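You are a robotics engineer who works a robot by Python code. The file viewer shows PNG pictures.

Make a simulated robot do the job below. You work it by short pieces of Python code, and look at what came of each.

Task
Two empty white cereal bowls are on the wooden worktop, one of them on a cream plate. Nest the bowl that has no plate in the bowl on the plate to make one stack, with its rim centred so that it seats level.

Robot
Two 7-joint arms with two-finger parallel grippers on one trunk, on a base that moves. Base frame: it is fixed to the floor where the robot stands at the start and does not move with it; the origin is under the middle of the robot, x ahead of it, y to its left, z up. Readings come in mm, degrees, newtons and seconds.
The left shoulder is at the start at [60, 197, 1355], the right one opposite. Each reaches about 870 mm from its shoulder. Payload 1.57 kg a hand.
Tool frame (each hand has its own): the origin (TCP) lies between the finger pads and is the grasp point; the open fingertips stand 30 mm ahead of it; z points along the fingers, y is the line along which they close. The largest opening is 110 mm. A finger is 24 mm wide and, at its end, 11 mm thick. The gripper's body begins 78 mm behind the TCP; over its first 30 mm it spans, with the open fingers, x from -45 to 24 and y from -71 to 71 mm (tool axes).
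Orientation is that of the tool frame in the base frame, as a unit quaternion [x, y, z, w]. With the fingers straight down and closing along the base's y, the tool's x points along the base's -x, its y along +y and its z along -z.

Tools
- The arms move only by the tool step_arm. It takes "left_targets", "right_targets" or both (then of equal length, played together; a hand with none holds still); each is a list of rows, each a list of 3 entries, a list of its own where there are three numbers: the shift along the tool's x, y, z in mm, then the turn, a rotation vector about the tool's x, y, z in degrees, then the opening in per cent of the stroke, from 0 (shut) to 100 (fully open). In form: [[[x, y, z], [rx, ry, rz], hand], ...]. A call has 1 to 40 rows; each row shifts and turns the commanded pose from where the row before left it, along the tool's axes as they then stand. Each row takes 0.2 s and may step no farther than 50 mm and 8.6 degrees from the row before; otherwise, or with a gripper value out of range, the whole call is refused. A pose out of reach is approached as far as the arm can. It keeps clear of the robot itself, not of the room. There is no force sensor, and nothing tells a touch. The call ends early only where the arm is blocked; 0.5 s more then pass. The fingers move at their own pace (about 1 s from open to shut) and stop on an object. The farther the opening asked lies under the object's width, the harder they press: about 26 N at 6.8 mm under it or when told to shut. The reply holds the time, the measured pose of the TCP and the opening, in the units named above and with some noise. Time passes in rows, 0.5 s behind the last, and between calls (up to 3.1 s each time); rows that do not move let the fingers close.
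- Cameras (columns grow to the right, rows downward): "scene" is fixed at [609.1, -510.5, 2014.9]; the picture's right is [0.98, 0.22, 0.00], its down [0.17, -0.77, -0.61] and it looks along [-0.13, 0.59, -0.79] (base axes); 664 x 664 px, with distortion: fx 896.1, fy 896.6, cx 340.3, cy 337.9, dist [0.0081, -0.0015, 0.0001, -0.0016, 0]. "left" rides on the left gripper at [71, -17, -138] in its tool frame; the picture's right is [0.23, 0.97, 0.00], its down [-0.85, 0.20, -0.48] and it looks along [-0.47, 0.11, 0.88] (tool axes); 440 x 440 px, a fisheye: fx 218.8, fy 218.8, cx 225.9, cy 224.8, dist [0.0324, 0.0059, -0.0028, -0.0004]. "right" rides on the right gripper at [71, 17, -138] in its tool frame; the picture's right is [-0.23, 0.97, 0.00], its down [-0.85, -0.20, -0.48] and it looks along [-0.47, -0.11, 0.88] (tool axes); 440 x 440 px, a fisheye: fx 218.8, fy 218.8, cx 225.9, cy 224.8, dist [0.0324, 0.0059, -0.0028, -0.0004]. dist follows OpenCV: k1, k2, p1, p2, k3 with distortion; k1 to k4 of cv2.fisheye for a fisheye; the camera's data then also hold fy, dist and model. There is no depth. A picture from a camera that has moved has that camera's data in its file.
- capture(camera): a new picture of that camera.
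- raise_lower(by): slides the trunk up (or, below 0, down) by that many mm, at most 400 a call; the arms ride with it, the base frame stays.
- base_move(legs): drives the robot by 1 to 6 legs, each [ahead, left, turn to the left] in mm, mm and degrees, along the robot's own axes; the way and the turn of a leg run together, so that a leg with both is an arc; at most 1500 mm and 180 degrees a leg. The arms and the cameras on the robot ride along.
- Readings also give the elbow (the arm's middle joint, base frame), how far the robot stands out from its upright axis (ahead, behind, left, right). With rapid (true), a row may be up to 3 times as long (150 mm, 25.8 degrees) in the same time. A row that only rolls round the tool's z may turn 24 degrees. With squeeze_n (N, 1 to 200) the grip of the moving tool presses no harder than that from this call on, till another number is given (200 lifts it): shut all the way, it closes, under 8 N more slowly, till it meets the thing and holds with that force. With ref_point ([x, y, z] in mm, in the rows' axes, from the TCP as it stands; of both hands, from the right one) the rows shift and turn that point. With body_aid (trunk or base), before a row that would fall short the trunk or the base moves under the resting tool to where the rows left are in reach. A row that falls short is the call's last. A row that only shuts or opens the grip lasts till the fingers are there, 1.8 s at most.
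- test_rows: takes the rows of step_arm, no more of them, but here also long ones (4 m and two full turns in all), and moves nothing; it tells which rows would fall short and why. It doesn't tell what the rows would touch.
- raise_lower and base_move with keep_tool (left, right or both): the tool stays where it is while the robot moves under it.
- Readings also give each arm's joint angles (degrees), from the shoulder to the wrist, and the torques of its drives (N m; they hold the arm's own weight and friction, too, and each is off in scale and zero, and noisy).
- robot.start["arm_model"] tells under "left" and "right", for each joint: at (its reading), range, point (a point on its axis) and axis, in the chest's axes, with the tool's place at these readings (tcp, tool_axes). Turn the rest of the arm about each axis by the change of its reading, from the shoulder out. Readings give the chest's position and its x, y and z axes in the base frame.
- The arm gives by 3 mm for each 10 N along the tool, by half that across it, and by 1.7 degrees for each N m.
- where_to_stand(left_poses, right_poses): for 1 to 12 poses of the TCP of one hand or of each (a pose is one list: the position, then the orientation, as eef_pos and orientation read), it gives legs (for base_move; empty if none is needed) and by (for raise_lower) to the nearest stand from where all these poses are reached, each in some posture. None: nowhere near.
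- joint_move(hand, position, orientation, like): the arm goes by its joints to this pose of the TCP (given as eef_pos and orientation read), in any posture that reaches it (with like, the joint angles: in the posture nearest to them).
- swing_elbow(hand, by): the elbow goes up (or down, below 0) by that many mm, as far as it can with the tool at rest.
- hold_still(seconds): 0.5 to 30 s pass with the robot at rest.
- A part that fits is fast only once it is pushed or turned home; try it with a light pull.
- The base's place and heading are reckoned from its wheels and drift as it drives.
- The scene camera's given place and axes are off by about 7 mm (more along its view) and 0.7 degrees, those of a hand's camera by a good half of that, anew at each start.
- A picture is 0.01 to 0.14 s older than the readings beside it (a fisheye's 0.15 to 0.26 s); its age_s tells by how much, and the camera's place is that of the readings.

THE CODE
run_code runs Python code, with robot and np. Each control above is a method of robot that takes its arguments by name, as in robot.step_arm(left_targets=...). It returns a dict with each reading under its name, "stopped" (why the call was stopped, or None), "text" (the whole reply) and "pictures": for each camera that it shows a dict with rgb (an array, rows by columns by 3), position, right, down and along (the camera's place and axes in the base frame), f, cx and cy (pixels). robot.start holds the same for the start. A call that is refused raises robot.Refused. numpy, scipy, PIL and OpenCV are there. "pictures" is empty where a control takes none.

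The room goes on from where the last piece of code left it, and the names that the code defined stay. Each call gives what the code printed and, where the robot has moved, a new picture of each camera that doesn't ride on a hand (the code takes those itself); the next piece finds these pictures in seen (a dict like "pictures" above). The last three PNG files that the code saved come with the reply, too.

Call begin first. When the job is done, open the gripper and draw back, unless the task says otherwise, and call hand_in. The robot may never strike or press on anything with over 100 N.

Request:
begin()

```text
The code runs in /workdir/runs/start0.
time_s: 0.0
left_eef_pos: [337.2, 403.6, 1220.7]
left_orientation: [0.0, 1.0, 0.0, -0.001]
left_gripper_width: 110.0
left_joint angles: [34.3, 11.1, -2.5, 122.5, 0.7, 46.4, -37.2]
left_joint torques: [0.21, -8.83, -0.2, -5.57, 0.01, -0.02, 0.05]
left_elbow: [136.4, 254.2, 1651.9]
right_eef_pos: [310.9, 26.2, 1257.4]
right_orientation: [0.0, 1.0, -0.001, 0.0]
right_gripper_width: 110.1
right_joint angles: [-12.5, 6.4, 30.7, 121.5, -4.1, 53.1, 45.5]
right_joint torques: [-0.02, -6.97, 0.39, -5.26, 0.0, -0.03, -0.04]
right_elbow: [119.4, -166.1, 1659.7]
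trunk travel left (down, up): [-850.0, 140.0]
robot x, y, heading: [-3.4, -2.3, 0.0]
stands out: [393.0, 290.0, 474.0, 276.0]
chest position: [2.1, 2.3, 1354.2]
chest axes: [[1.0, 0.0, -0.0013], [0.0, 1.0, -0.0013], [0.0013, 0.0013, 1.0]]
at 0 s; pictures: scene
```

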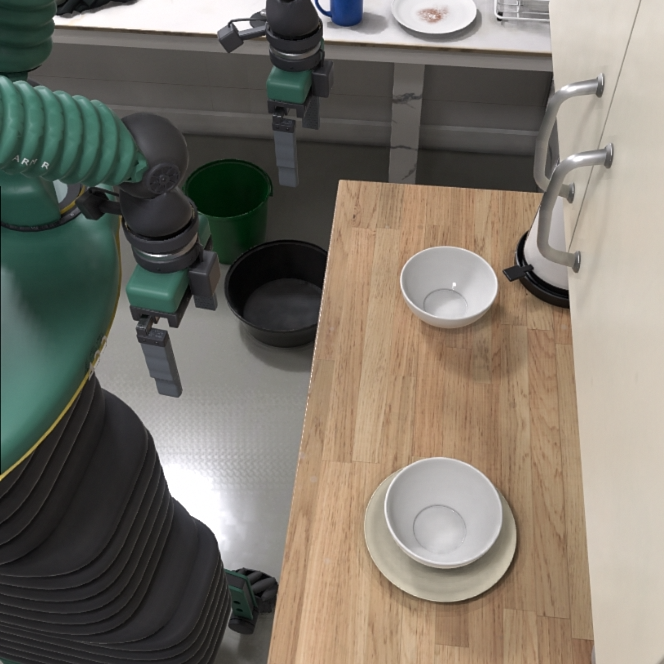

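```python
import cv2, json
from PIL import Image
print(robot.start.keys())
print(robot.start['arm_model'])
pl=robot.capture(camera='left'); pr=robot.capture(camera='right')
print(pl['text'])
for k,p in (('left',pl),('right',pr)):
    c=p['pictures'][k]
    print({a:b for a,b in c.items() if a!='rgb'})
    Image.fromarray(c['rgb']).resize((880,880),Image.LANCZOS).save(k+'.png')
c=robot.start['pictures']['scene']
print({a:b for a,b in c.items() if a!='rgb'})
Image.fromarray(c['rgb']).resize((1328,1328),Image.LANCZOS).save('scene.png')
```

```text
dict_keys(['stopped', 'text', 'time_s', 'left_eef_pos', 'left_orientation', 'left_gripper_width', 'left_joint angles', 'left_joint torques', 'left_elbow', 'right_eef_pos', 'right_orientation', 'right_gripper_width', 'right_joint angles', 'right_joint torques', 'right_elbow', 'trunk travel left (down, up)', 'robot x, y, heading', 'stands out', 'chest position', 'chest axes', 'pictures', 'arm_model'])
{'left': {'at': [34.27, 11.08, -2.51, 122.52, 0.66, 46.39, -37.18], 'range': [[-129.0, 129.0], [-18.0, 155.0], [-147.0, 147.0], [2.0, 147.0], [-164.0, 164.0], [-115.0, 115.0], [-172.0, 172.0]], 'point': [[58.3, 195.5, -98.7], [58.2, 195.4, 1.3], [72.9, 205.4, 92.8], [135.0, 249.5, 299.5], [211.9, 307.4, 257.1], [333.5, 399.7, 112.3], [333.6, 399.8, 42.3]], 'axis': [[-0.0013, -0.0013, 1.0], [-0.5631, 0.8264, 0.0003], [-0.1575, -0.1069, -0.9817], [-0.5981, 0.8014, 0.0087], [-0.5779, -0.4387, 0.6881], [-0.6044, 0.7967, 0.0003], [-0.0017, -0.0016, 1.0]], 'slides': [False, False, False, False, False, False, False], 'tcp': [333.9, 400.1, -130.7], 'tool_axes': [[-1.0, -0.0001, -0.0017], [-0.0001, 1.0, 0.0016], [0.0017, 0.0016, -1.0]]}, 'right': {'at': [-12.53, 6.38, 30.69, 121.47, -4.06, 53.08, 45.49], 'range': [[-129.0, 129.0], [-18.0, 155.0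], [-147.0, 147.0], [2.0, 147.0], [-164.0, 164.0], [-115.0, 115.0], [-172.0, 172.0]], 'point': [[58.3, -198.8, -99.2], [58.2, -199.0, 0.8], [68.2, -196.8, 93.4], [117.1, -167.6, 306.2], [189.4, -97.7, 275.3], [307.4, 22.5, 149.3], [307.5, 22.6, 79.3]], 'axis': [[0.0013, 0.0013, -1.0], [-0.2169, 0.9762, 0.001], [0.1071, 0.0228, 0.994], [-0.6818, 0.7293, 0.0567], [0.5613, 0.5713, -0.5988], [-0.7133, 0.7009, 0.0001], [0.0015, 0.0017, -1.0]], 'slides': [False, False, False, False, False, False, False], 'tcp': [307.8, 22.9, -93.7], 'tool_axes': [[-1.0, -0.0001, -0.0015], [-0.0001, 1.0, 0.0017], [0.0015, 0.0017, -1.0]]}}
taken
{'position': array([ 266.9,  387.3, 1358.9]), 'right': array([-2.252e-01,  9.743e-01,  3.000e-04]), 'down': array([0.8556, 0.1975, 0.4786]), 'along': array([ 0.4662,  0.1081, -0.8781]), 'f': 218.8, 'cx': 225.9, 'cy': 224.8, 'fy': 218.8, 'dist': array([ 0.0324,  0.0059, -0.0028, -0.0004]), 'model': 'fisheye', 'age_s': 0.209}
{'position': array([ 238.4,   43. , 1397.7]), 'right': array([ 0.227 ,  0.9739, -0.0011]), 'down': array([ 0.8557, -0.199 ,  0.4776]), 'along': array([ 0.465 , -0.1093, -0.8785]), 'f': 218.8, 'cx': 225.9, 'cy': 224.8, 'fy': 218.8, 'dist': array([ 0.0324,  0.0059, -0.0028, -0.0004]), 'model': 'fisheye', 'age_s': 0.234}
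{'position': array([ 609.1, -510.5, 2014.9]), 'right': array([0.9756, 0.2197, 0.    ]), 'down': array([ 0.1742, -0.7735, -0.6095]), 'along': array([-0.1339,  0.5946, -0.7928]), 'f': 896.1, 'cx': 340.3, 'cy': 337.9, 'fy': 896.6, 'dist': array([ 0.0081, -0.0015,  0.0001, -0.0016,  0.    ]), 'model': 'radial', 'age_s': 0.08}
at 0 s; pictures: left.png, right.png, scene.png
```

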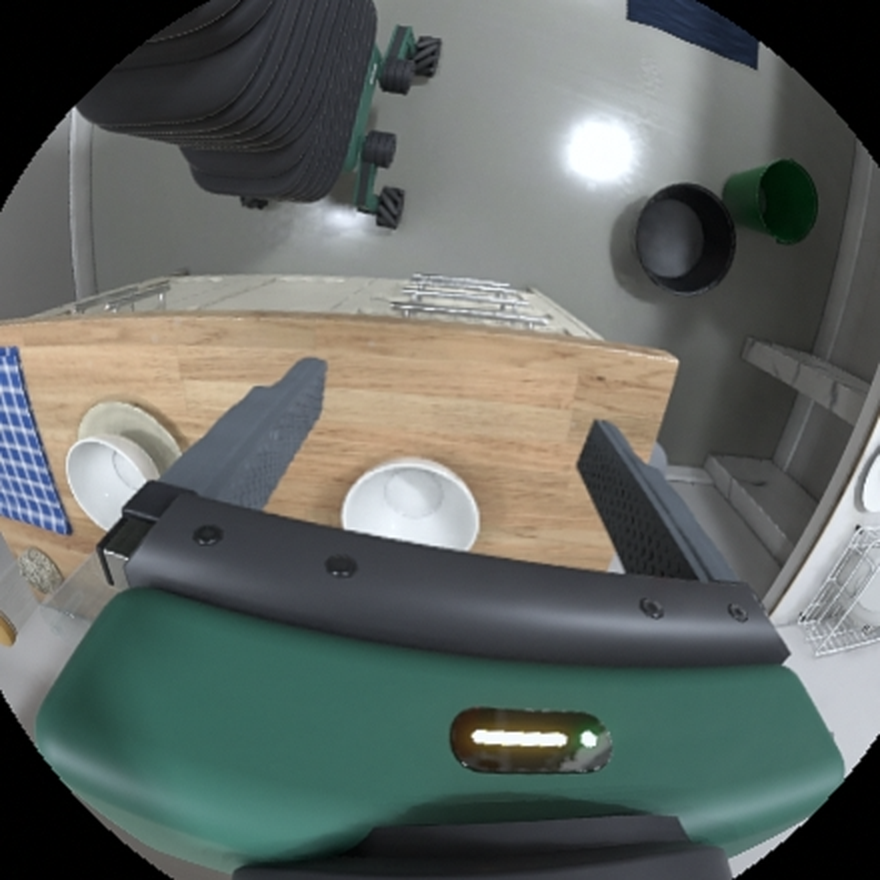

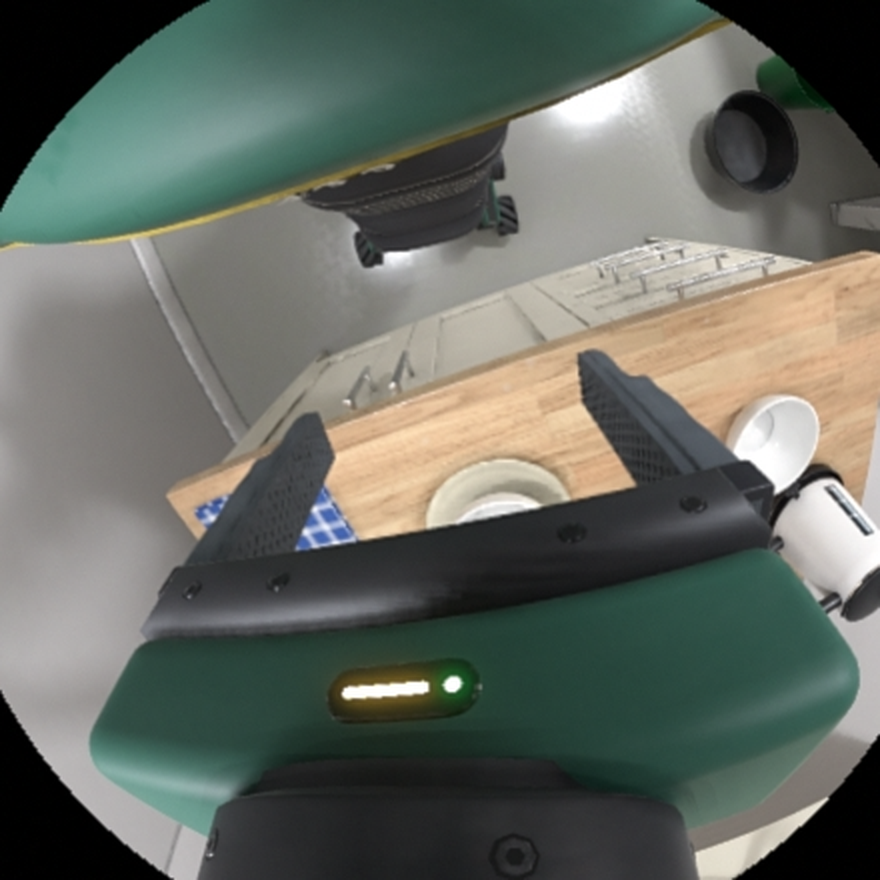

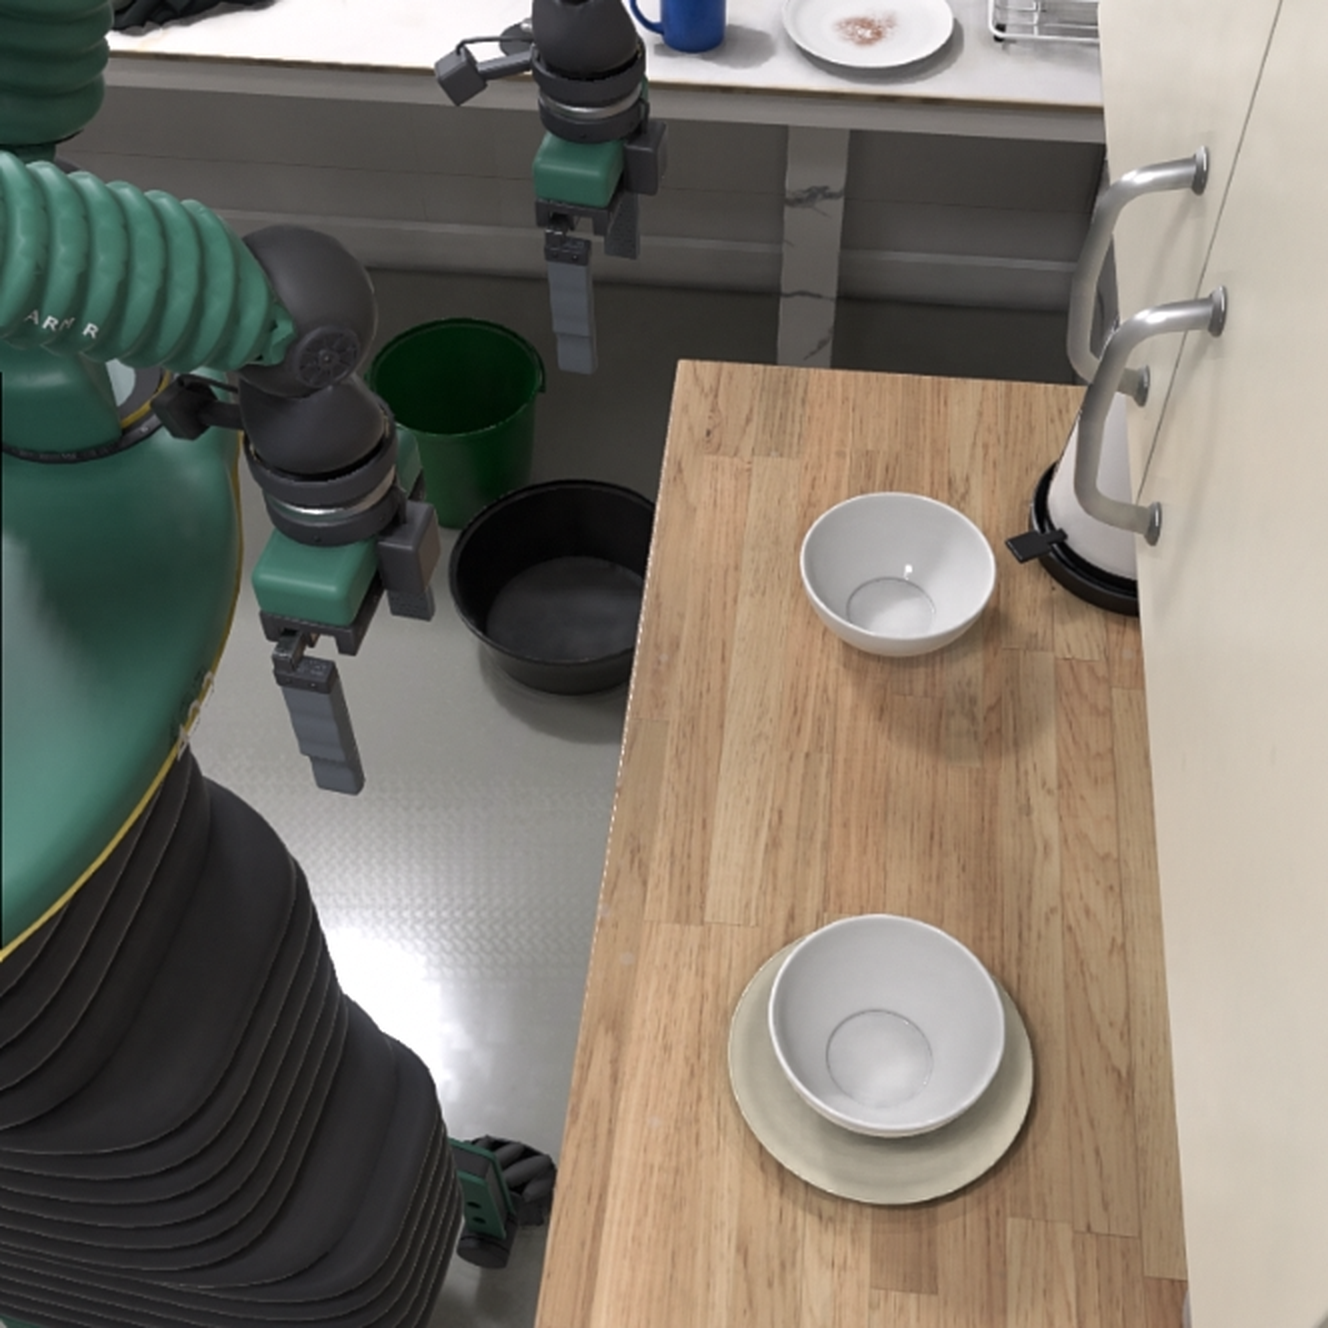

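```python
from scipy.spatial.transform import Rotation as Rot
from scipy.optimize import least_squares
def camR(c): return np.stack([c['right'],c['down'],c['along']],1)
def K(c): return np.array([[c['f'],0,c['cx']],[0,c['fy'],c['cy']],[0,0,1.]])
def rays(c,uv):
    uv=np.asarray(uv,float).reshape(-1,1,2)
    if c['model']=='fisheye':
        x=(uv[:,0,0]-c['cx'])/c['f']; y=(uv[:,0,1]-c['cy'])/c['fy']
        td=np.hypot(x,y); t=td.copy(); k=c['dist']
        for _ in range(20):
            t=td/(1+k[0]*t**2+k[1]*t**4+k[2]*t**6+k[3]*t**8)
        s=np.sin(t)/np.maximum(td,1e-9)
        d=np.stack([x*s,y*s,np.cos(t)],1)
    else:
        n=cv2.undistortPoints(uv,K(c),np.array(c['dist']))[:,0]
        d=np.c_[n,np.ones(len(n))]
    d=d@camR(c).T
    return d/np.linalg.norm(d,axis=1,keepdims=True)
def proj(c,P):
    P=np.asarray(P,float).reshape(-1,3)
    q=(P-c['position'])@np.linalg.inv(camR(c)).T
    if c['model']=='fisheye':
        r=np.hypot(q[:,0],q[:,1]); t=np.arctan2(r,q[:,2]); k=c['dist']
        td=t*(1+k[0]*t**2+k[1]*t**4+k[2]*t**6+k[3]*t**8)
        s=td/np.maximum(r,1e-9)
        return np.stack([c['f']*q[:,0]*s+c['cx'],c['fy']*q[:,1]*s+c['cy']],1)
    return cv2.projectPoints(q,np.zeros(3),np.zeros(3),K(c),np.array(c['dist']))[0][:,0]
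def onz(c,uv,z):
    d=rays(c,uv); return c['position']+d*((z-c['position'][2])/d[:,2])[:,None]
def tri(obs):
    A=np.zeros((3,3)); b=np.zeros(3)
    for c,uv in obs:
        d=rays(c,[uv])[0]; M=np.eye(3)-np.outer(d,d); A+=M; b+=M@c['position']
    P=np.linalg.solve(A,b)
    return P,[np.round(proj(c,P)[0]-uv,1) for c,uv in obs]
np.set_printoptions(precision=1,suppress=True)
S0=robot.start['pictures']['scene']; L0=pl['pictures']['left']; R0=pr['pictures']['right']
print('corner',tri([(S0,(339.5,180)),(L0,(338.5,178.5))]))
print('bowlA rim',tri([(S0,(449,283)),(L0,(205,257)),(R0,(389,221))]))
print('bowlA bottom',tri([(S0,(445.5,304)),(L0,(206,247)),(R0,(379,215))]))
print('bowlB rim',tri([(S0,(443.5,511)),(L0,(56,243))]))
for z in (850,880,900,920):
    print(z,onz(S0,[(339.5,180),(268,663),(440,530),(365,530),(517,530)],z))
```

```text
corner (array([335.6, 681.6, 891.9]), [array([-2. ,  1.6]), array([0.8, 1.7])])
bowlA rim (array([565.6, 415.2, 964.7]), [array([-4.9,  1. ]), array([ 3.1, -0. ]), array([-1.2,  3.5])])
bowlA bottom (array([567.5, 412.4, 919.8]), [array([-3.1,  0.1]), array([ 2. , -0.8]), array([-0.9,  2.7])])
bowlB rim (array([620.5,  22.2, 980.7]), [array([-2.1,  0.9]), array([0.4, 1. ])])
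850 [[ 328.   731.1  850. ]
 [ 437.6 -169.3  850. ]
 [ 624.3   61.5  850. ]
 [ 521.2   38.3  850. ]
 [ 730.1   85.3  850. ]]
880 [[ 335.3  699.1  880. ]
 [ 442.  -178.   880. ]
 [ 623.9   46.7  880. ]
 [ 523.5   24.2  880. ]
 [ 727.    69.9  880. ]]
900 [[ 340.1  677.8  900. ]
 [ 445.  -183.9  900. ]
 [ 623.6   36.9  900. ]
 [ 525.    14.7  900. ]
 [ 724.9   59.7  900. ]]
920 [[ 344.9  656.5  920. ]
 [ 447.9 -189.8  920. ]
 [ 623.4   27.1  920. ]
 [ 526.5    5.3  920. ]
 [ 722.8   49.5  920. ]]
at 0 s; pictures: none, as the robot has not moved
```

```python
for z in (1350,1400,1450,1500):
    print(z,onz(S0,[(551,60),(568,250),(594,663)],z).tolist().__repr__()[:0],np.round(onz(S0,[(551,60),(568,250),(594,663)],z)).tolist())
print(rays(R0,[(350,425),(413,400)])*100)
def crop(c,x0,y0,x1,y1,s,name,pts=None):
    im=cv2.resize(c['rgb'][y0:y1,x0:x1],None,fx=s,fy=s,interpolation=cv2.INTER_CUBIC)
    if pts is not None:
        for P,col in pts:
            for u,v in P:
                cv2.circle(im,(int(round(((u-x0+.5)*s-.5)*4)),int(round(((v-y0+.5)*s-.5)*4))),4,col,-1,cv2.LINE_AA,2)
    Image.fromarray(im).save(name)
crop(S0,385,230,545,350,7,'a.png'); crop(S0,355,445,525,615,6,'b.png')
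```

```text
1350  [[655.0, 465.0, 1350.0], [697.0, 148.0, 1350.0], [744.0, -263.0, 1350.0]]
1400  [[652.0, 392.0, 1400.0], [691.0, 99.0, 1400.0], [734.0, -282.0, 1400.0]]
1450  [[648.0, 318.0, 1450.0], [684.0, 49.0, 1450.0], [724.0, -301.0, 1450.0]]
1500  [[645.0, 245.0, 1500.0], [677.0, -0.0, 1500.0], [714.0, -319.0, 1500.0]]
[[96.6 24.1 -9.8]
 [87.8 47.1 -8.7]]
at 0 s; pictures: a.png, b.png
```

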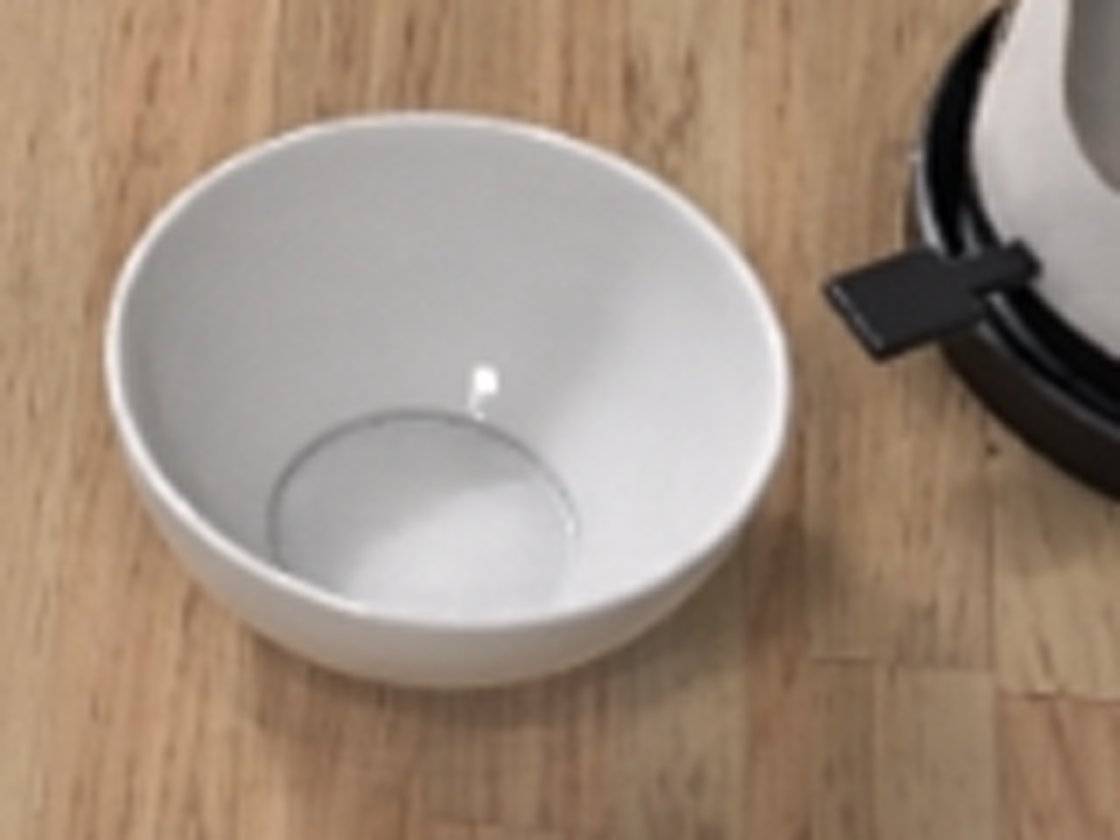

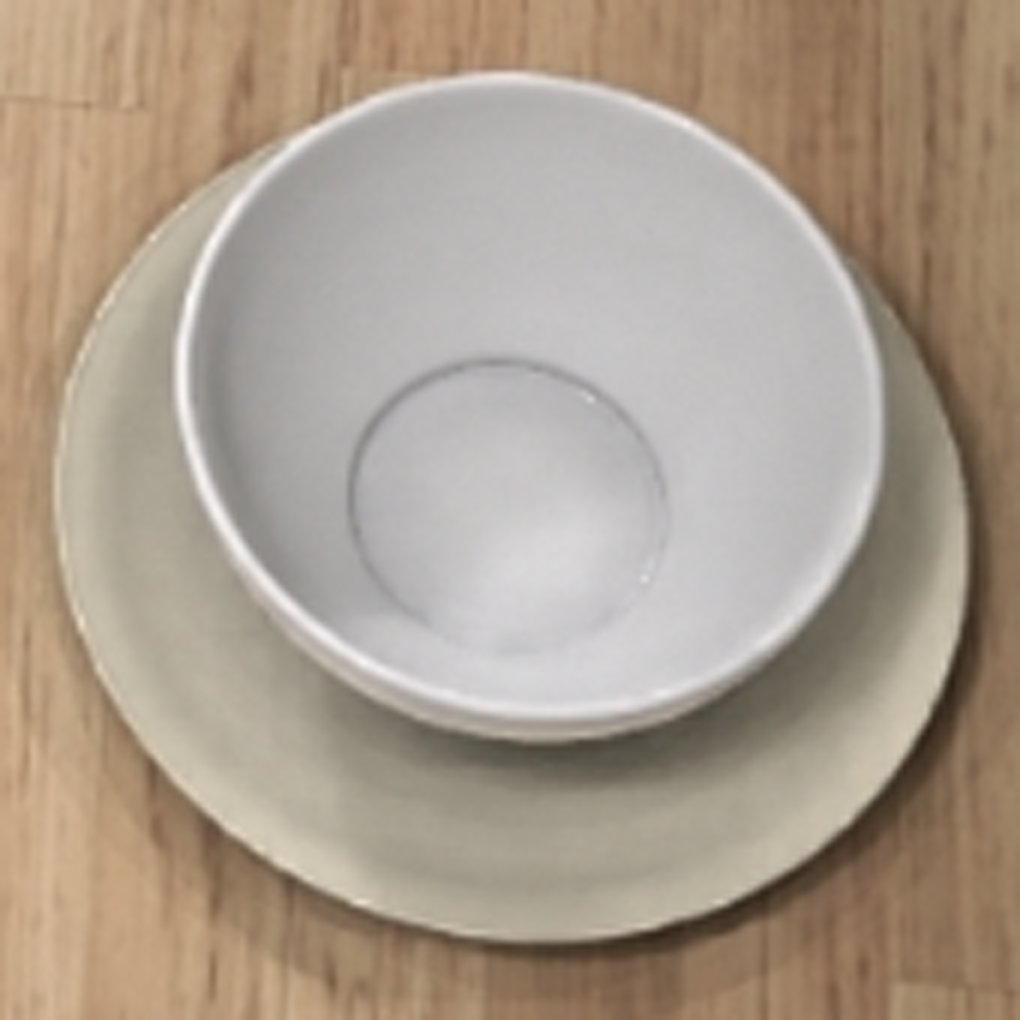

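```python
ST=dict(robot.start)
def upd(r):
    for k,v in r.items():
        if k not in('pictures','text'): ST[k]=v
    return r
def pose(h): return np.array(ST[h+'_eef_pos'],float),Rot.from_quat(ST[h+'_orientation'])
GR={'left':100,'right':100}
def mkrows(p0,R0,p1,R1,g,step=30,astep=6,nmin=1,ease=False):
    rv=(R0.inv()*R1).as_rotvec()
    n=int(max(nmin,np.ceil(np.linalg.norm(p1-p0)/step),np.ceil(np.degrees(np.linalg.norm(rv))/astep)))
    s=np.linspace(0,1,n+1)
    if ease:
        n=int(np.ceil(n*1.5)); s=np.linspace(0,1,n+1); s=3*s**2-2*s**3
    rows=[]
    for i in range(n):
        Ri=R0*Rot.from_rotvec(rv*s[i]); ds=s[i+1]-s[i]
        rows.append([Ri.inv().apply((p1-p0)*ds).tolist(),np.degrees(rv*ds).tolist(),g])
    return rows
def show(r,h):
    p,R=pose(h)
    print(h,'stopped:',r['stopped'],'t',r['time_s'],'pos',p,'q',np.round(R.as_quat(),3).tolist(),'w',ST[h+'_gripper_width'],'\n  j',ST[h+'_joint angles'],'tq',ST[h+'_joint torques'],'elbow',ST[h+'_elbow'],'chest',ST['chest position'])
def goto(h,p1,R1=None,g=None,test=False,step=30,astep=6,ease=False,**kw):
    p0,R0=pose(h)
    if R1 is None: R1=R0
    if g is None: g=GR[h]
    rows=mkrows(p0,R0,np.array(p1,float),R1,g,step,astep,ease=ease)
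    if test:
        print(robot.test_rows(**{h+'_targets':rows})['text']); return
    GR[h]=g
    r=upd(robot.step_arm(**{h+'_targets':rows},**kw)); show(r,h); return r
def RZ(a): return Rot.from_euler('z',a,degrees=True)
def RX(a): return Rot.from_euler('x',a,degrees=True)
def RY(a): return Rot.from_euler('y',a,degrees=True)
DOWN=Rot.from_quat([0,1,0,0])
PICS={}
def snap(cam,name,save=True,s=2):
    r=robot.capture(camera=cam); c=r['pictures'][cam]; c=dict(c)
    if cam!='scene': c['tp'],c['tR']=pose(cam)
    PICS[name]=c
    if save: Image.fromarray(c['rgb']).resize((c['rgb'].shape[1]*s,c['rgb'].shape[0]*s),Image.LANCZOS).save(name+'.png')
    return c
for c,h in((L0,'left'),(R0,'right')): c['tp'],c['tR']=pose(h)
goto('right',[330,-260,1150],DOWN,test=True)
goto('left',[500,410,1080],DOWN*Rot.identity(),test=True)
goto('right',[330,-260,1150],DOWN)
goto('left',[500,410,1080],DOWN)
robot.hold_still(seconds=0.5)
snap('left','L1'); snap('right','R1')
```

```text
every row is in reach
every row is in reach
right stopped: None t 3.4 pos [ 330.8 -260.5 1153.6] q [0.0, 1.0, -0.001, 0.0] w 110.1 
  j [18.7, 11.7, 5.9, 139.9, -2.6, 28.5, -10.6] tq [0.29, -7.82, 0.18, -3.6, 0.04, 0.05, -0.07] elbow [153.6, -225.2, 1651.4] chest [2.6, 1.1, 1354.1]
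left stopped: None t 6.0 pos [ 497.3  408.4 1082.1] q [0.0, 1.0, 0.0, -0.001] w 110.0 
  j [25.3, 47.8, -0.7, 91.4, 0.9, 40.8, -26.5] tq [0.74, -15.89, -0.14, -4.81, 0.02, -0.04, 0.0] elbow [287.2, 307.2, 1534.7] chest [3.2, 1.1, 1353.5]
at 7 s; pictures: scene, L1.png, R1.png
```

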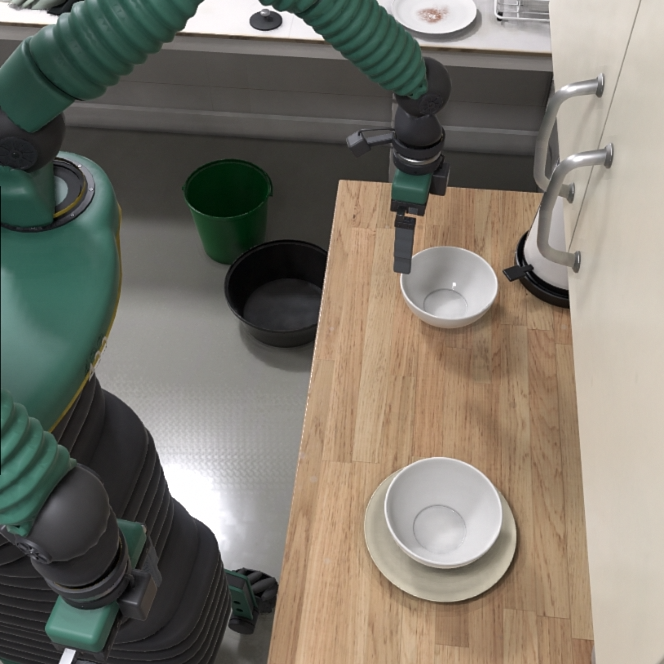

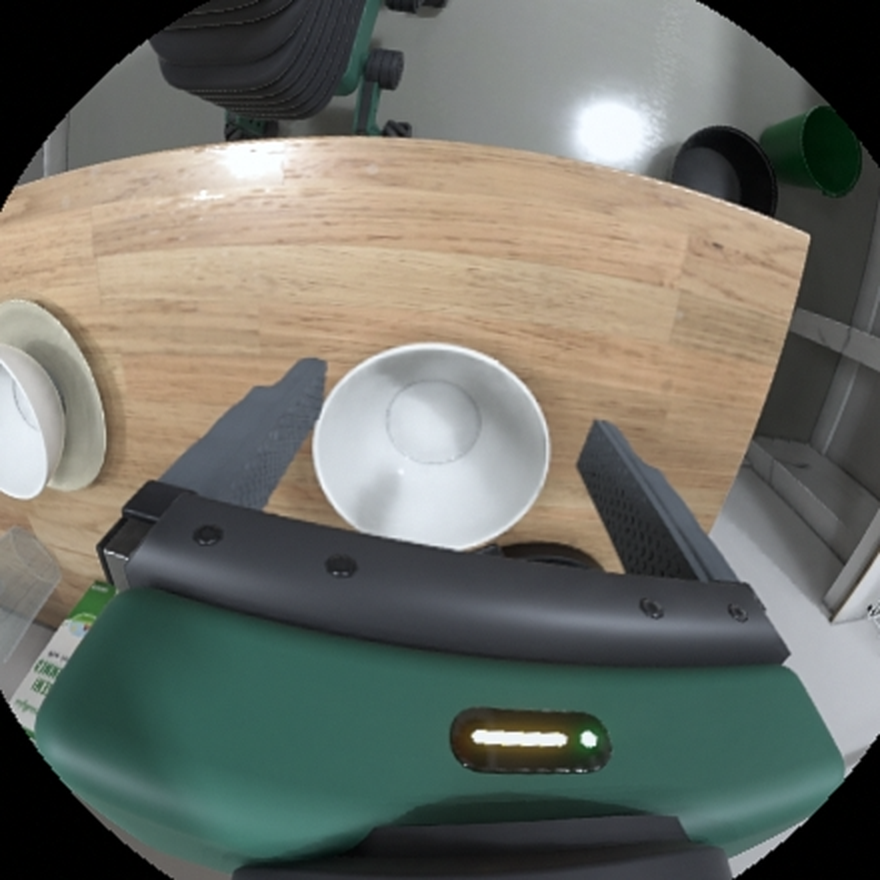

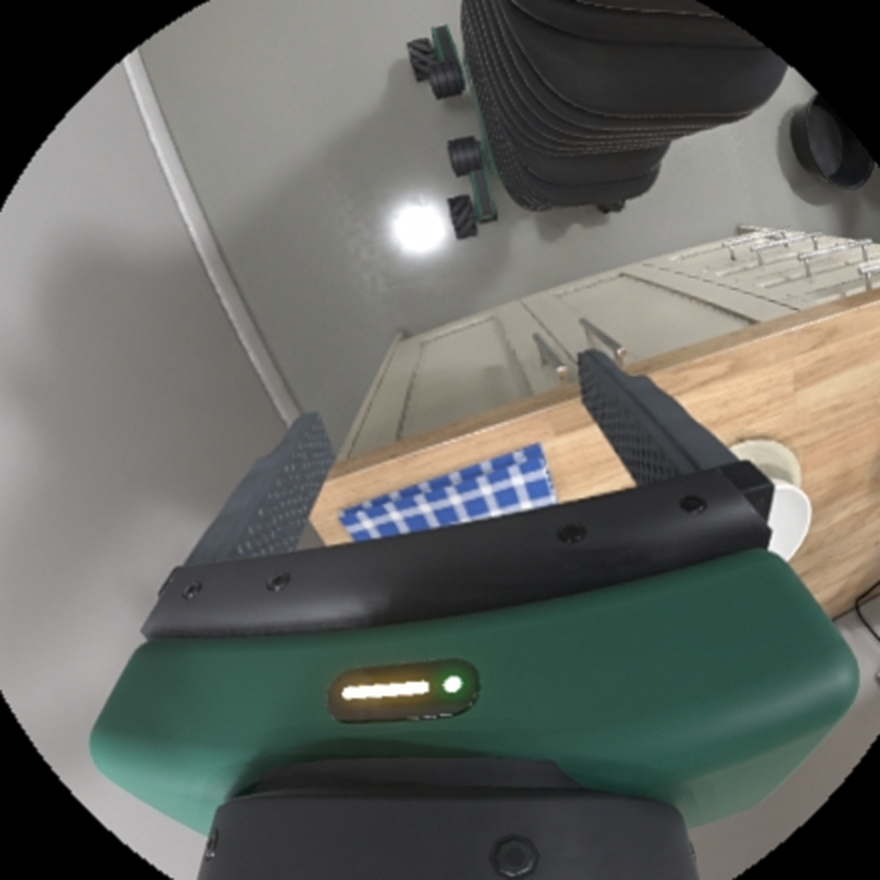

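```python
for i in range(3):
    r=upd(robot.hold_still(seconds=0.5)); print(r['left_eef_pos'],r['left_orientation'],r['right_eef_pos'])
snap('left','L1',save=False)
YAW=RZ(-90)*DOWN
print(YAW.as_matrix())
goto('left',[520,420,1060],YAW,test=True)
goto('left',[520,420,1060],YAW,astep=8)
upd(robot.hold_still(seconds=0.5))
snap('left','L2')
goto('left',[510,220,1060],YAW)
upd(robot.hold_still(seconds=0.5))
snap('left','L3')
goto('left',[550,20,1075],YAW)
upd(robot.hold_still(seconds=0.5))
snap('left','L4')
```

```text
[498.3, 407.3, 1081.1] [0.0, 1.0, 0.0, -0.001] [330.4, -260.2, 1153.8]
[498.5, 407.3, 1081.0] [0.0, 1.0, 0.0, -0.001] [330.6, -260.1, 1153.7]
[498.5, 407.3, 1080.9] [0.0, 1.0, 0.0, -0.001] [330.7, -260.2, 1153.7]
[[-0.  1.  0.]
 [ 1.  0.  0.]
 [ 0.  0. -1.]]
every row is in reach
left stopped: None t 10.9 pos [ 521.1  421.5 1062.2] q [0.707, 0.708, -0.001, 0.002] w 110.0 
  j [39.1, 55.8, 19.8, 83.0, -22.9, 45.1, -101.0] tq [0.2, -16.72, 1.84, -4.88, 0.09, -0.09, 0.08] elbow [279.6, 361.4, 1501.9] chest [2.9, 2.4, 1353.7]
left stopped: None t 14.0 pos [ 508.1  216.6 1057.9] q [0.707, 0.707, 0.001, 0.001] w 110.0 
  j [16.1, 47.6, 17.5, 101.4, -23.1, 34.4, -74.8] tq [0.59, -14.06, 1.58, -4.58, -0.02, -0.06, 0.0] elbow [305.3, 258.9, 1539.6] chest [2.7, 0.5, 1354.8]
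left stopped: None t 17.2 pos [ 550.6   23.4 1073.5] q [0.708, 0.707, 0.001, -0.002] w 110.0 
  j [-7.9, 55.3, 18.3, 80.5, -20.7, 47.5, -57.2] tq [0.65, -16.6, 1.84, -5.24, 0.02, -0.06, 0.01] elbow [328.9, 145.8, 1506.1] chest [2.8, -0.8, 1353.8]
at 18 s; pictures: scene, L2.png, L3.png, L4.png
```

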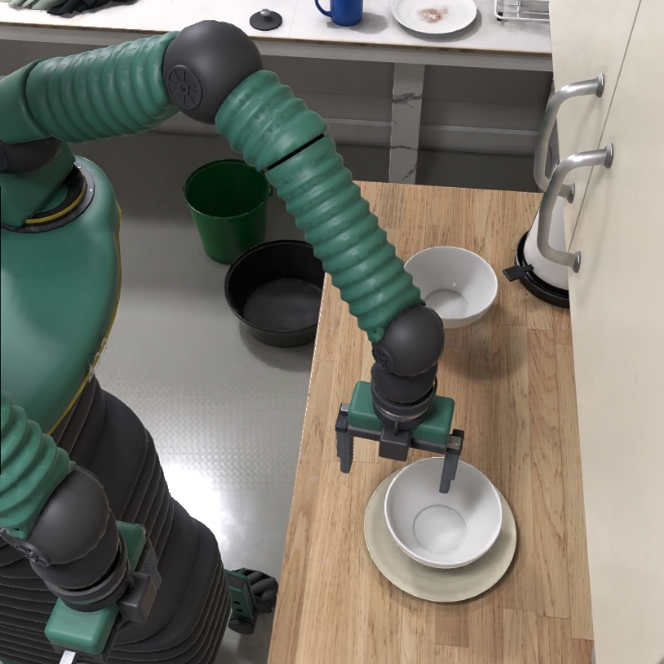

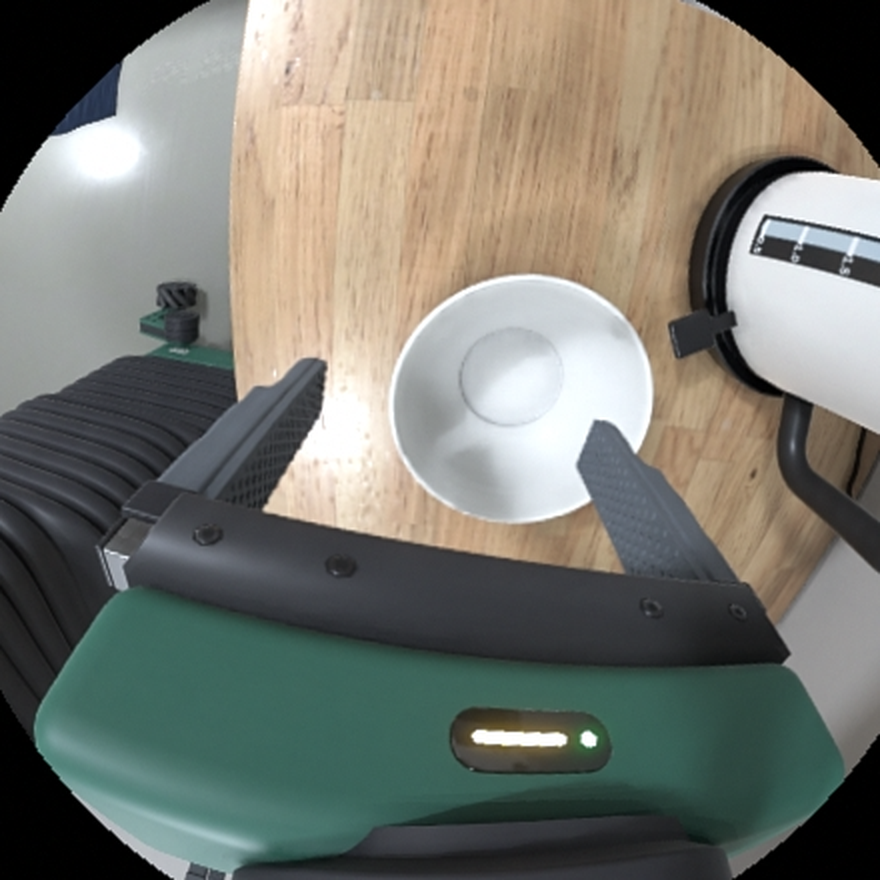

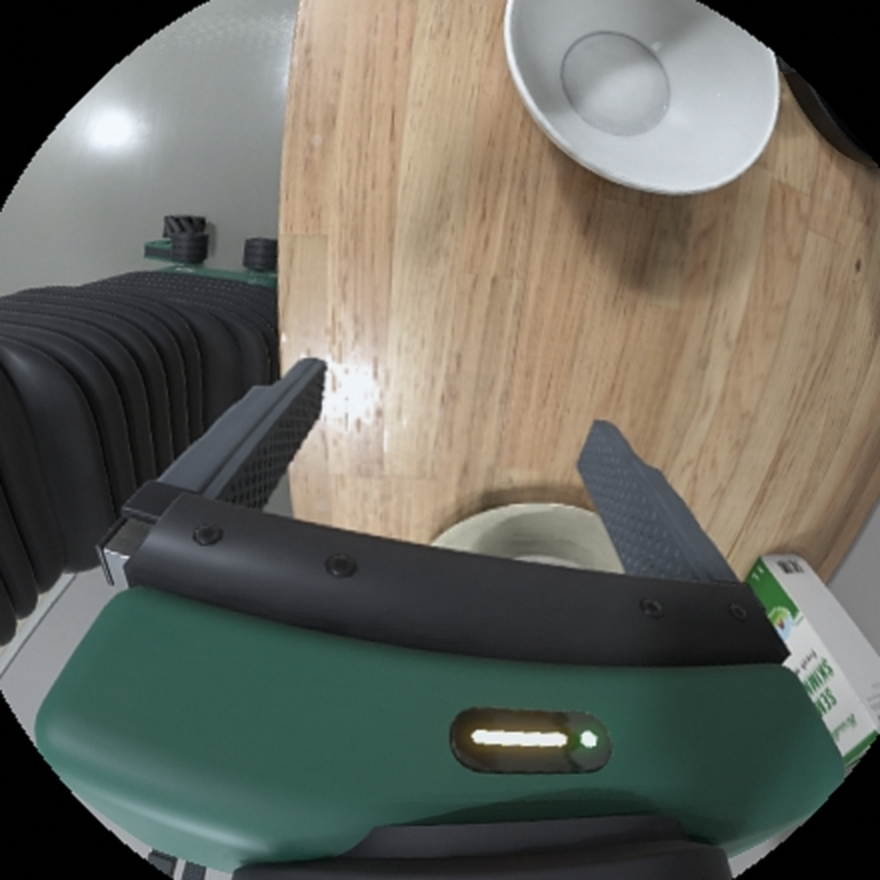

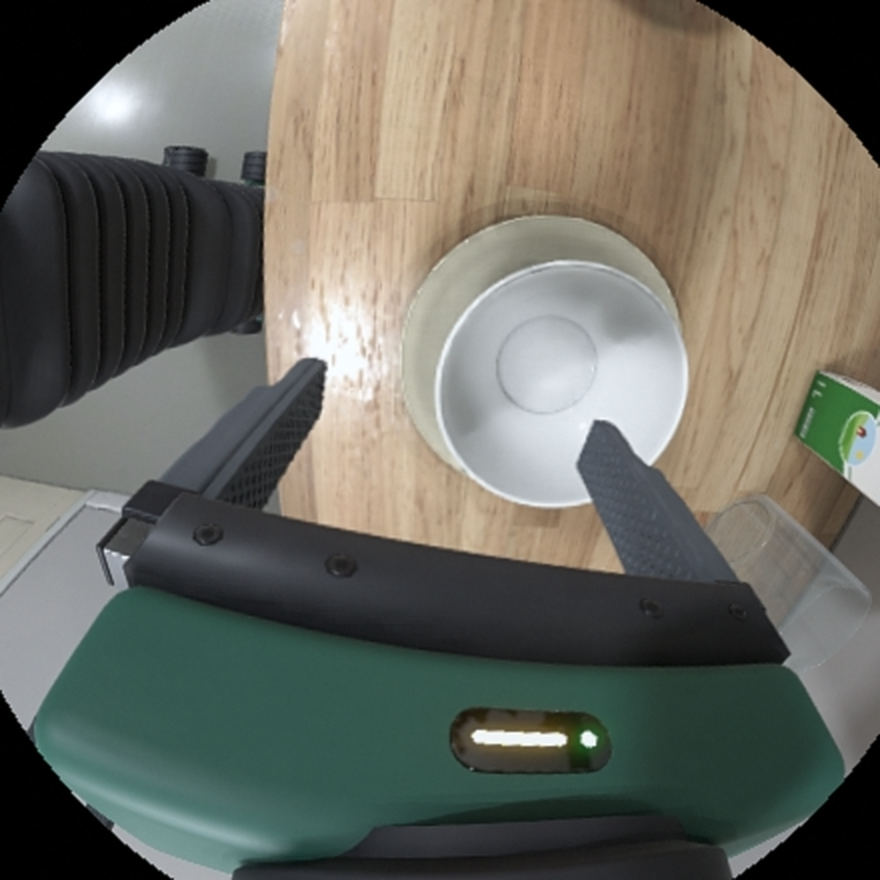

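```python
from scipy.ndimage import map_coordinates, gaussian_filter
PICS['S0']=dict(S0); PICS['L0']=L0; PICS['R0']=R0
def circ(C,r,n=None,ang=None):
    if ang is None: ang=np.arange(0,360,4)
    a=np.radians(ang); P=np.stack([np.cos(a),np.sin(a),0*a],1)*r
    if n is not None: P=Rot.from_rotvec([n[0],n[1],0],degrees=True).apply(P)
    return P+np.array(C)
def ptsfit(c,uv,z):
    P=onz(c,uv,z)[:,:2]
    s=least_squares(lambda x:np.hypot(*(P-x[:2]).T)-x[2],[*P.mean(0),70])
    return s.x,np.abs(s.fun).max()
man={
 ('A','S0'):[(385+(u+.5)/7-.5,230+(v+.5)/7-.5) for u,v in[(105,350),(425,111),(793,390),(460,632),(200,175),(680,190),(690,577),(200,530)]],
 ('B','S0'):[(355+(u+.5)/6-.5,445+(v+.5)/6-.5) for u,v in[(175,365),(510,71),(885,420),(550,722),(290,143),(780,160),(780,640),(275,610)]],
 ('A','L1'):[(u/2-.25,v/2-.25) for u,v in[(313,445),(432,343),(550,450),(350,372),(515,378),(345,518),(510,527)]],
 ('A','L2'):[(u/2-.25,v/2-.25) for u,v in[(389,400),(527,274),(653,395),(520,523),(430,310),(615,308),(425,485)]],
 ('B','L4'):[(u/2-.25,v/2-.25) for u,v in[(436,385),(562,260),(689,375),(555,507),(475,295),(650,292),(470,470)]],
}
for z in (955,965,975,985):
    print(z)
    for (b,n),uv in man.items(): print('  ',b,n,*ptsfit(PICS[n],uv,z))
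```

```text
955
   A S0 [571.7 431.   77.2] 1.084241174318663
   B S0 [622.2  41.5  77.7] 2.5633024986319555
   A L1 [580.4 412.9  84.1] 0.8559957970204408
   A L2 [573.2 398.7  84.7] 1.695393738118156
   B L4 [629.3  16.4  85.8] 2.160341545665446
965
   A S0 [572.  422.1  76.5] 1.0740115186444115
   B S0 [622.1  36.3  76.9] 2.539118115285376
   A L1 [574.7 412.2  80.9] 0.8237184289514943
   A L2 [570.4 402.5  81.3] 1.6265312769064337
   B L4 [625.6  19.5  82.5] 2.076574929879442
975
   A S0 [572.4 413.2  75.8] 1.063781864219294
   B S0 [622.   31.1  76.2] 2.5149337392219877
   A L1 [568.9 411.4  77.8] 0.79144106152701
   A L2 [567.6 406.4  77.8] 1.5576688185481515
   B L4 [621.9  22.6  79.2] 1.992808288012938
985
   A S0 [572.7 404.3  75. ] 1.0535522079425874
   B S0 [621.8  25.9  75.5] 2.490749374859405
   A L1 [563.1 410.7  74.6] 0.759163693341236
   A L2 [564.7 410.3  74.4] 1.4888063594786587
   B L4 [618.2  25.7  75.8] 1.9090416560667762
at 18 s; pictures: none, as the robot has not moved
```

```python
def camtool(c): 
    Ri=c['tR'].inv(); return Ri.apply(c['position']-c['tp'])
print(camtool(PICS['R1']),camtool(PICS['L4']))
Rv=RZ(62)*RY(-55)*DOWN
camoff=np.array([71,17,-138.])
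pv=np.array([470,-290,1030])-Rv.apply(camoff)
print(pv,'wrist',pv+Rv.apply([0,0,-243]))
goto('right',pv+[0,0,60],Rv,test=True)
goto('right',pv,Rv,test=True)
print(onz(PICS['R1'],[(170,257),(271,222),(278,250)],905), onz(L0,[(9,174),(36,266),(20,285)],905))
```

```text
[  72.8   17.  -137. ] [  73.3  -17.  -138.8]
[ 557.2 -162.2 1009. ] wrist [ 463.7 -338.  1148.4]
every row is in reach
every row is in reach
[[ 514.9 -433.3  905. ]
 [ 477.1 -202.   905. ]
 [ 549.7 -195.3  905. ]] [[ 485.6 -216.9  905. ]
 [ 827.4 -187.1  905. ]
 [ 992.9 -350.7  905. ]]
at 18 s; pictures: scene
```

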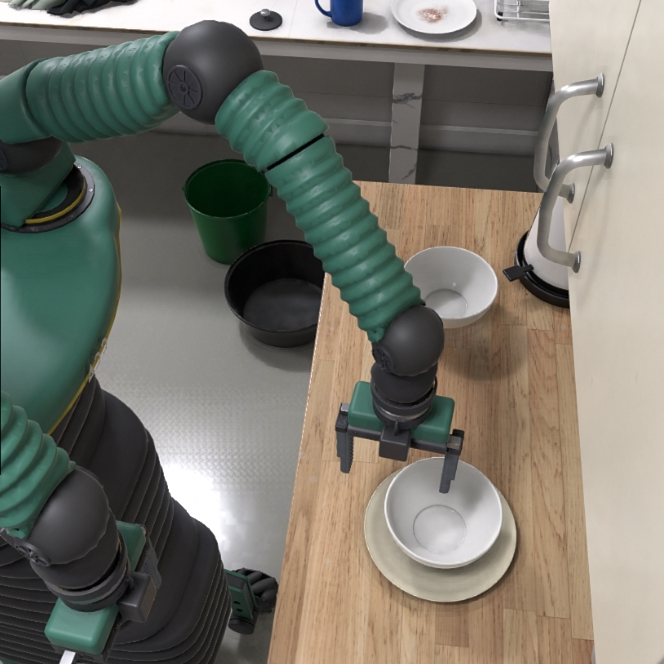

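```python
goto('left',[500,250,1100],YAW)
goto('right',pv+[-10,-15,70],Rv,astep=7)
goto('right',pv+[-10,-15,0],Rv)
upd(robot.hold_still(seconds=0.5))
c=snap('right','R2')
print(c['position'])
crop(c,150,150,320,290,7,'r2c.png')
```

```text
left stopped: None t 20.4 pos [ 499.9  250.2 1101.2] q [0.708, 0.707, 0.0, -0.001] w 110.0 
  j [21.9, 41.5, 19.4, 103.1, -20.8, 38.9, -80.7] tq [-0.06, -13.31, 1.44, -4.97, -0.04, -0.01, 0.09] elbow [280.0, 271.3, 1563.8] chest [2.5, 0.6, 1354.1]
right stopped: None t 24.0 pos [ 545.9 -176.  1080.6] q [-0.455, 0.761, 0.239, 0.397] w 110.1 
  j [65.2, 79.1, 56.6, 103.5, -3.8, 22.9, -98.2] tq [0.28, -12.65, 7.14, -0.19, 0.38, 0.05, -0.03] elbow [216.6, -466.0, 1396.9] chest [4.9, -0.5, 1353.1]
right stopped: None t 25.1 pos [ 545.3 -178.9 1003.6] q [-0.458, 0.759, 0.239, 0.396] w 110.1 
  j [63.1, 90.0, 52.9, 95.4, -7.6, 23.0, -103.5] tq [-0.5, -12.63, 6.79, 0.69, 0.32, 0.14, 0.01] elbow [227.0, -461.1, 1334.7] chest [4.8, -0.7, 1353.2]
[ 459.4 -307.6 1024.6]
at 26 s; pictures: scene, R2.png, r2c.png
```

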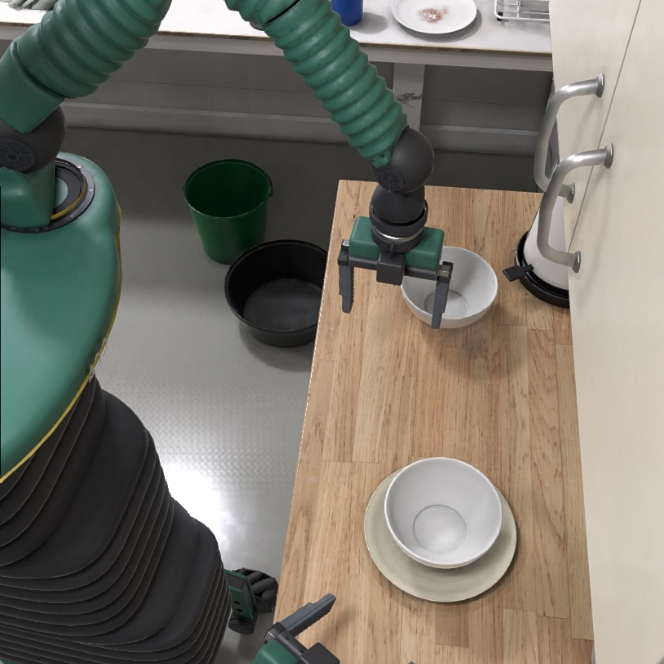

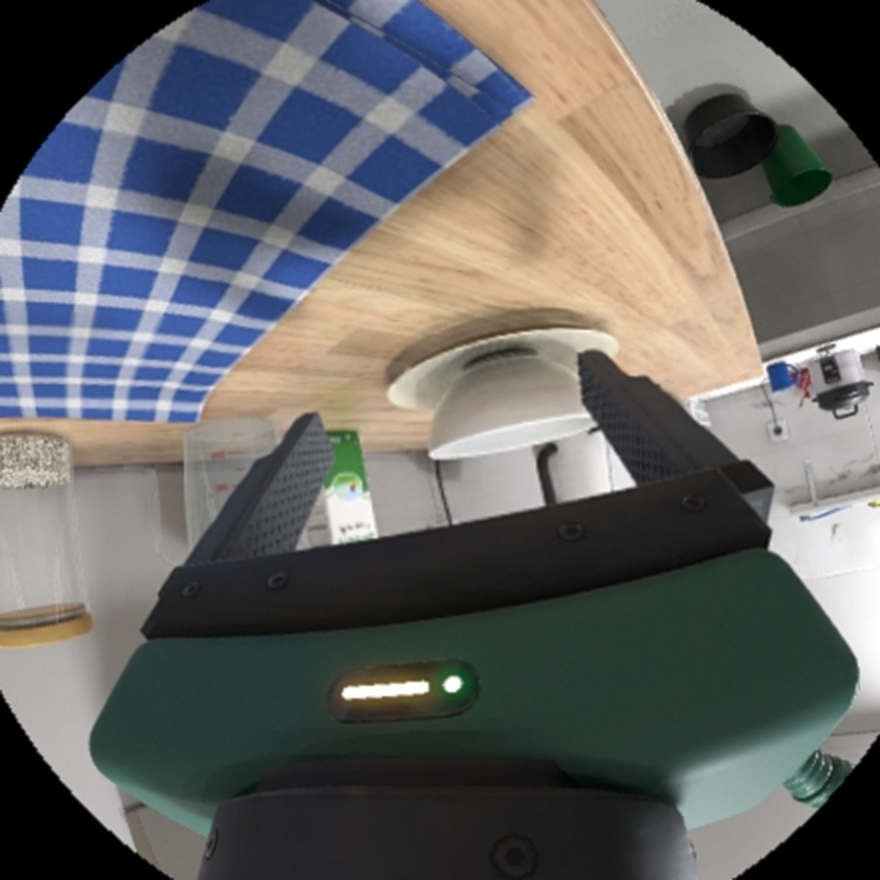

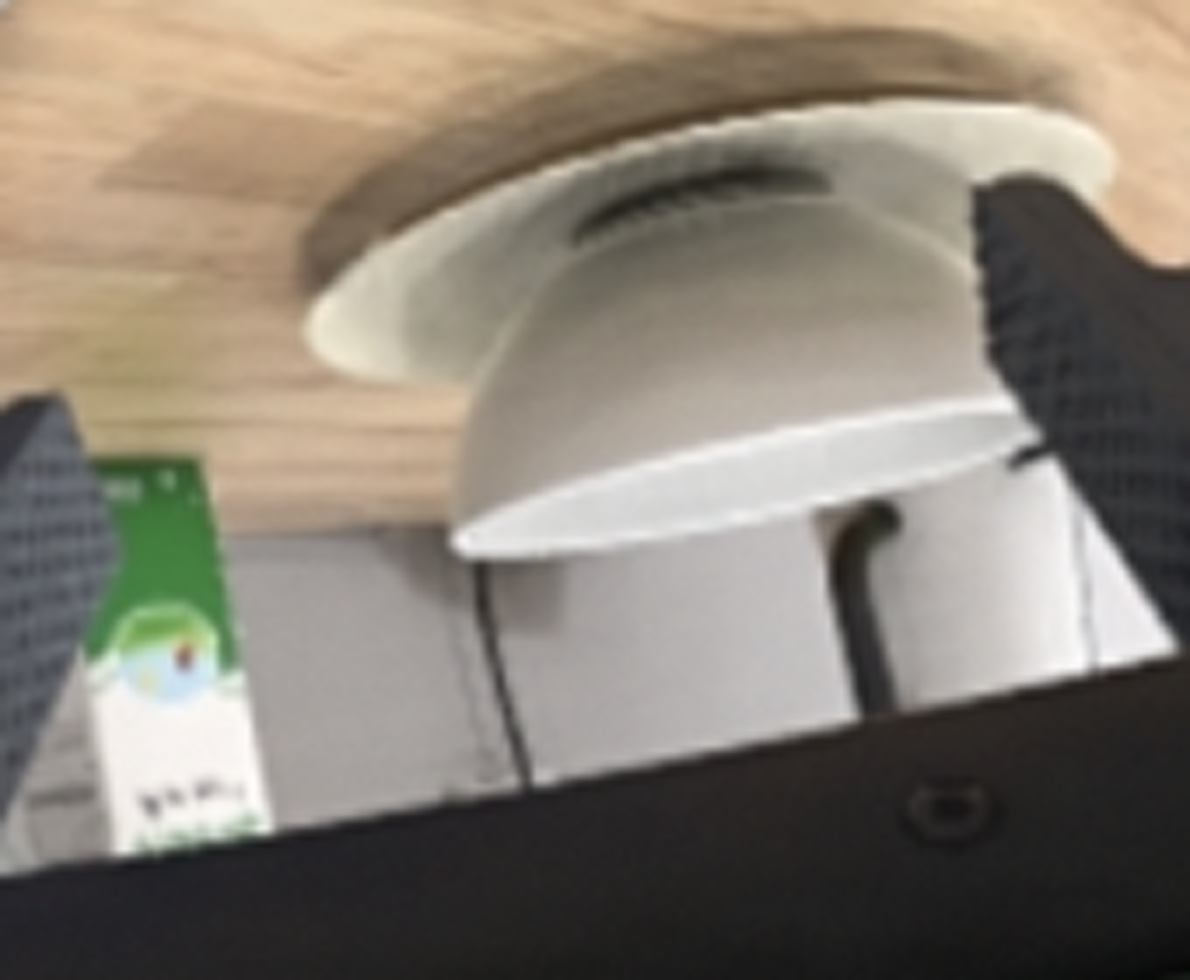

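```python
Rv=RZ(71)*RY(-57)*DOWN
pv=np.array([480,-300,1015])-Rv.apply(camoff)
print(pv)
goto('right',pv,Rv)
upd(robot.hold_still(seconds=0.5))
c=snap('right','R3',save=False)
def side(c,C,name,half=120,z0=890,z1=1060,s=5,grid=True):
    d=np.array(C[:2])-c['position'][:2]; d/=np.linalg.norm(d); e=np.array([d[1],-d[0]])
    us=np.arange(-half,half,1/s); zs=np.arange(z1,z0,-1/s)
    U,Z=np.meshgrid(us,zs)
    P=np.stack([C[0]+U*e[0],C[1]+U*e[1],Z],-1).reshape(-1,3)
    uv=proj(c,P).reshape(*U.shape,2).astype(np.float32)
    im=cv2.remap(c['rgb'],uv[...,0],uv[...,1],cv2.INTER_CUBIC)
    if grid:
        for u in range(-half,half+1,20):
            for z in range(z0+ (z1-z0)%20,z1+1,20):
                cv2.drawMarker(im,(int((u+half)*s),int((z1-z)*s)),(255,0,0),cv2.MARKER_CROSS,6,1)
            cv2.putText(im,str(u),(int((u+half)*s),12),0,0.4,(255,255,0),1)
        for z in range(z0+(z1-z0)%20,z1+1,20): cv2.putText(im,str(z),(0,int((z1-z)*s)),0,0.4,(255,255,0),1)
    Image.fromarray(im).save(name)
side(c,[619,25],'side.png')
```

```text
[ 546.3 -159.5  999.4]
right stopped: None t 26.5 pos [ 547.1 -160.3 1002.6] q [-0.508, 0.717, 0.278, 0.389] w 110.1 
  j [59.1, 92.9, 54.3, 87.9, -9.0, 33.3, -106.4] tq [0.4, -13.63, 7.0, 0.54, 0.59, 0.18, 0.0] elbow [242.4, -449.2, 1317.8] chest [5.3, -0.2, 1353.1]
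at 27 s; pictures: scene, side.png
```

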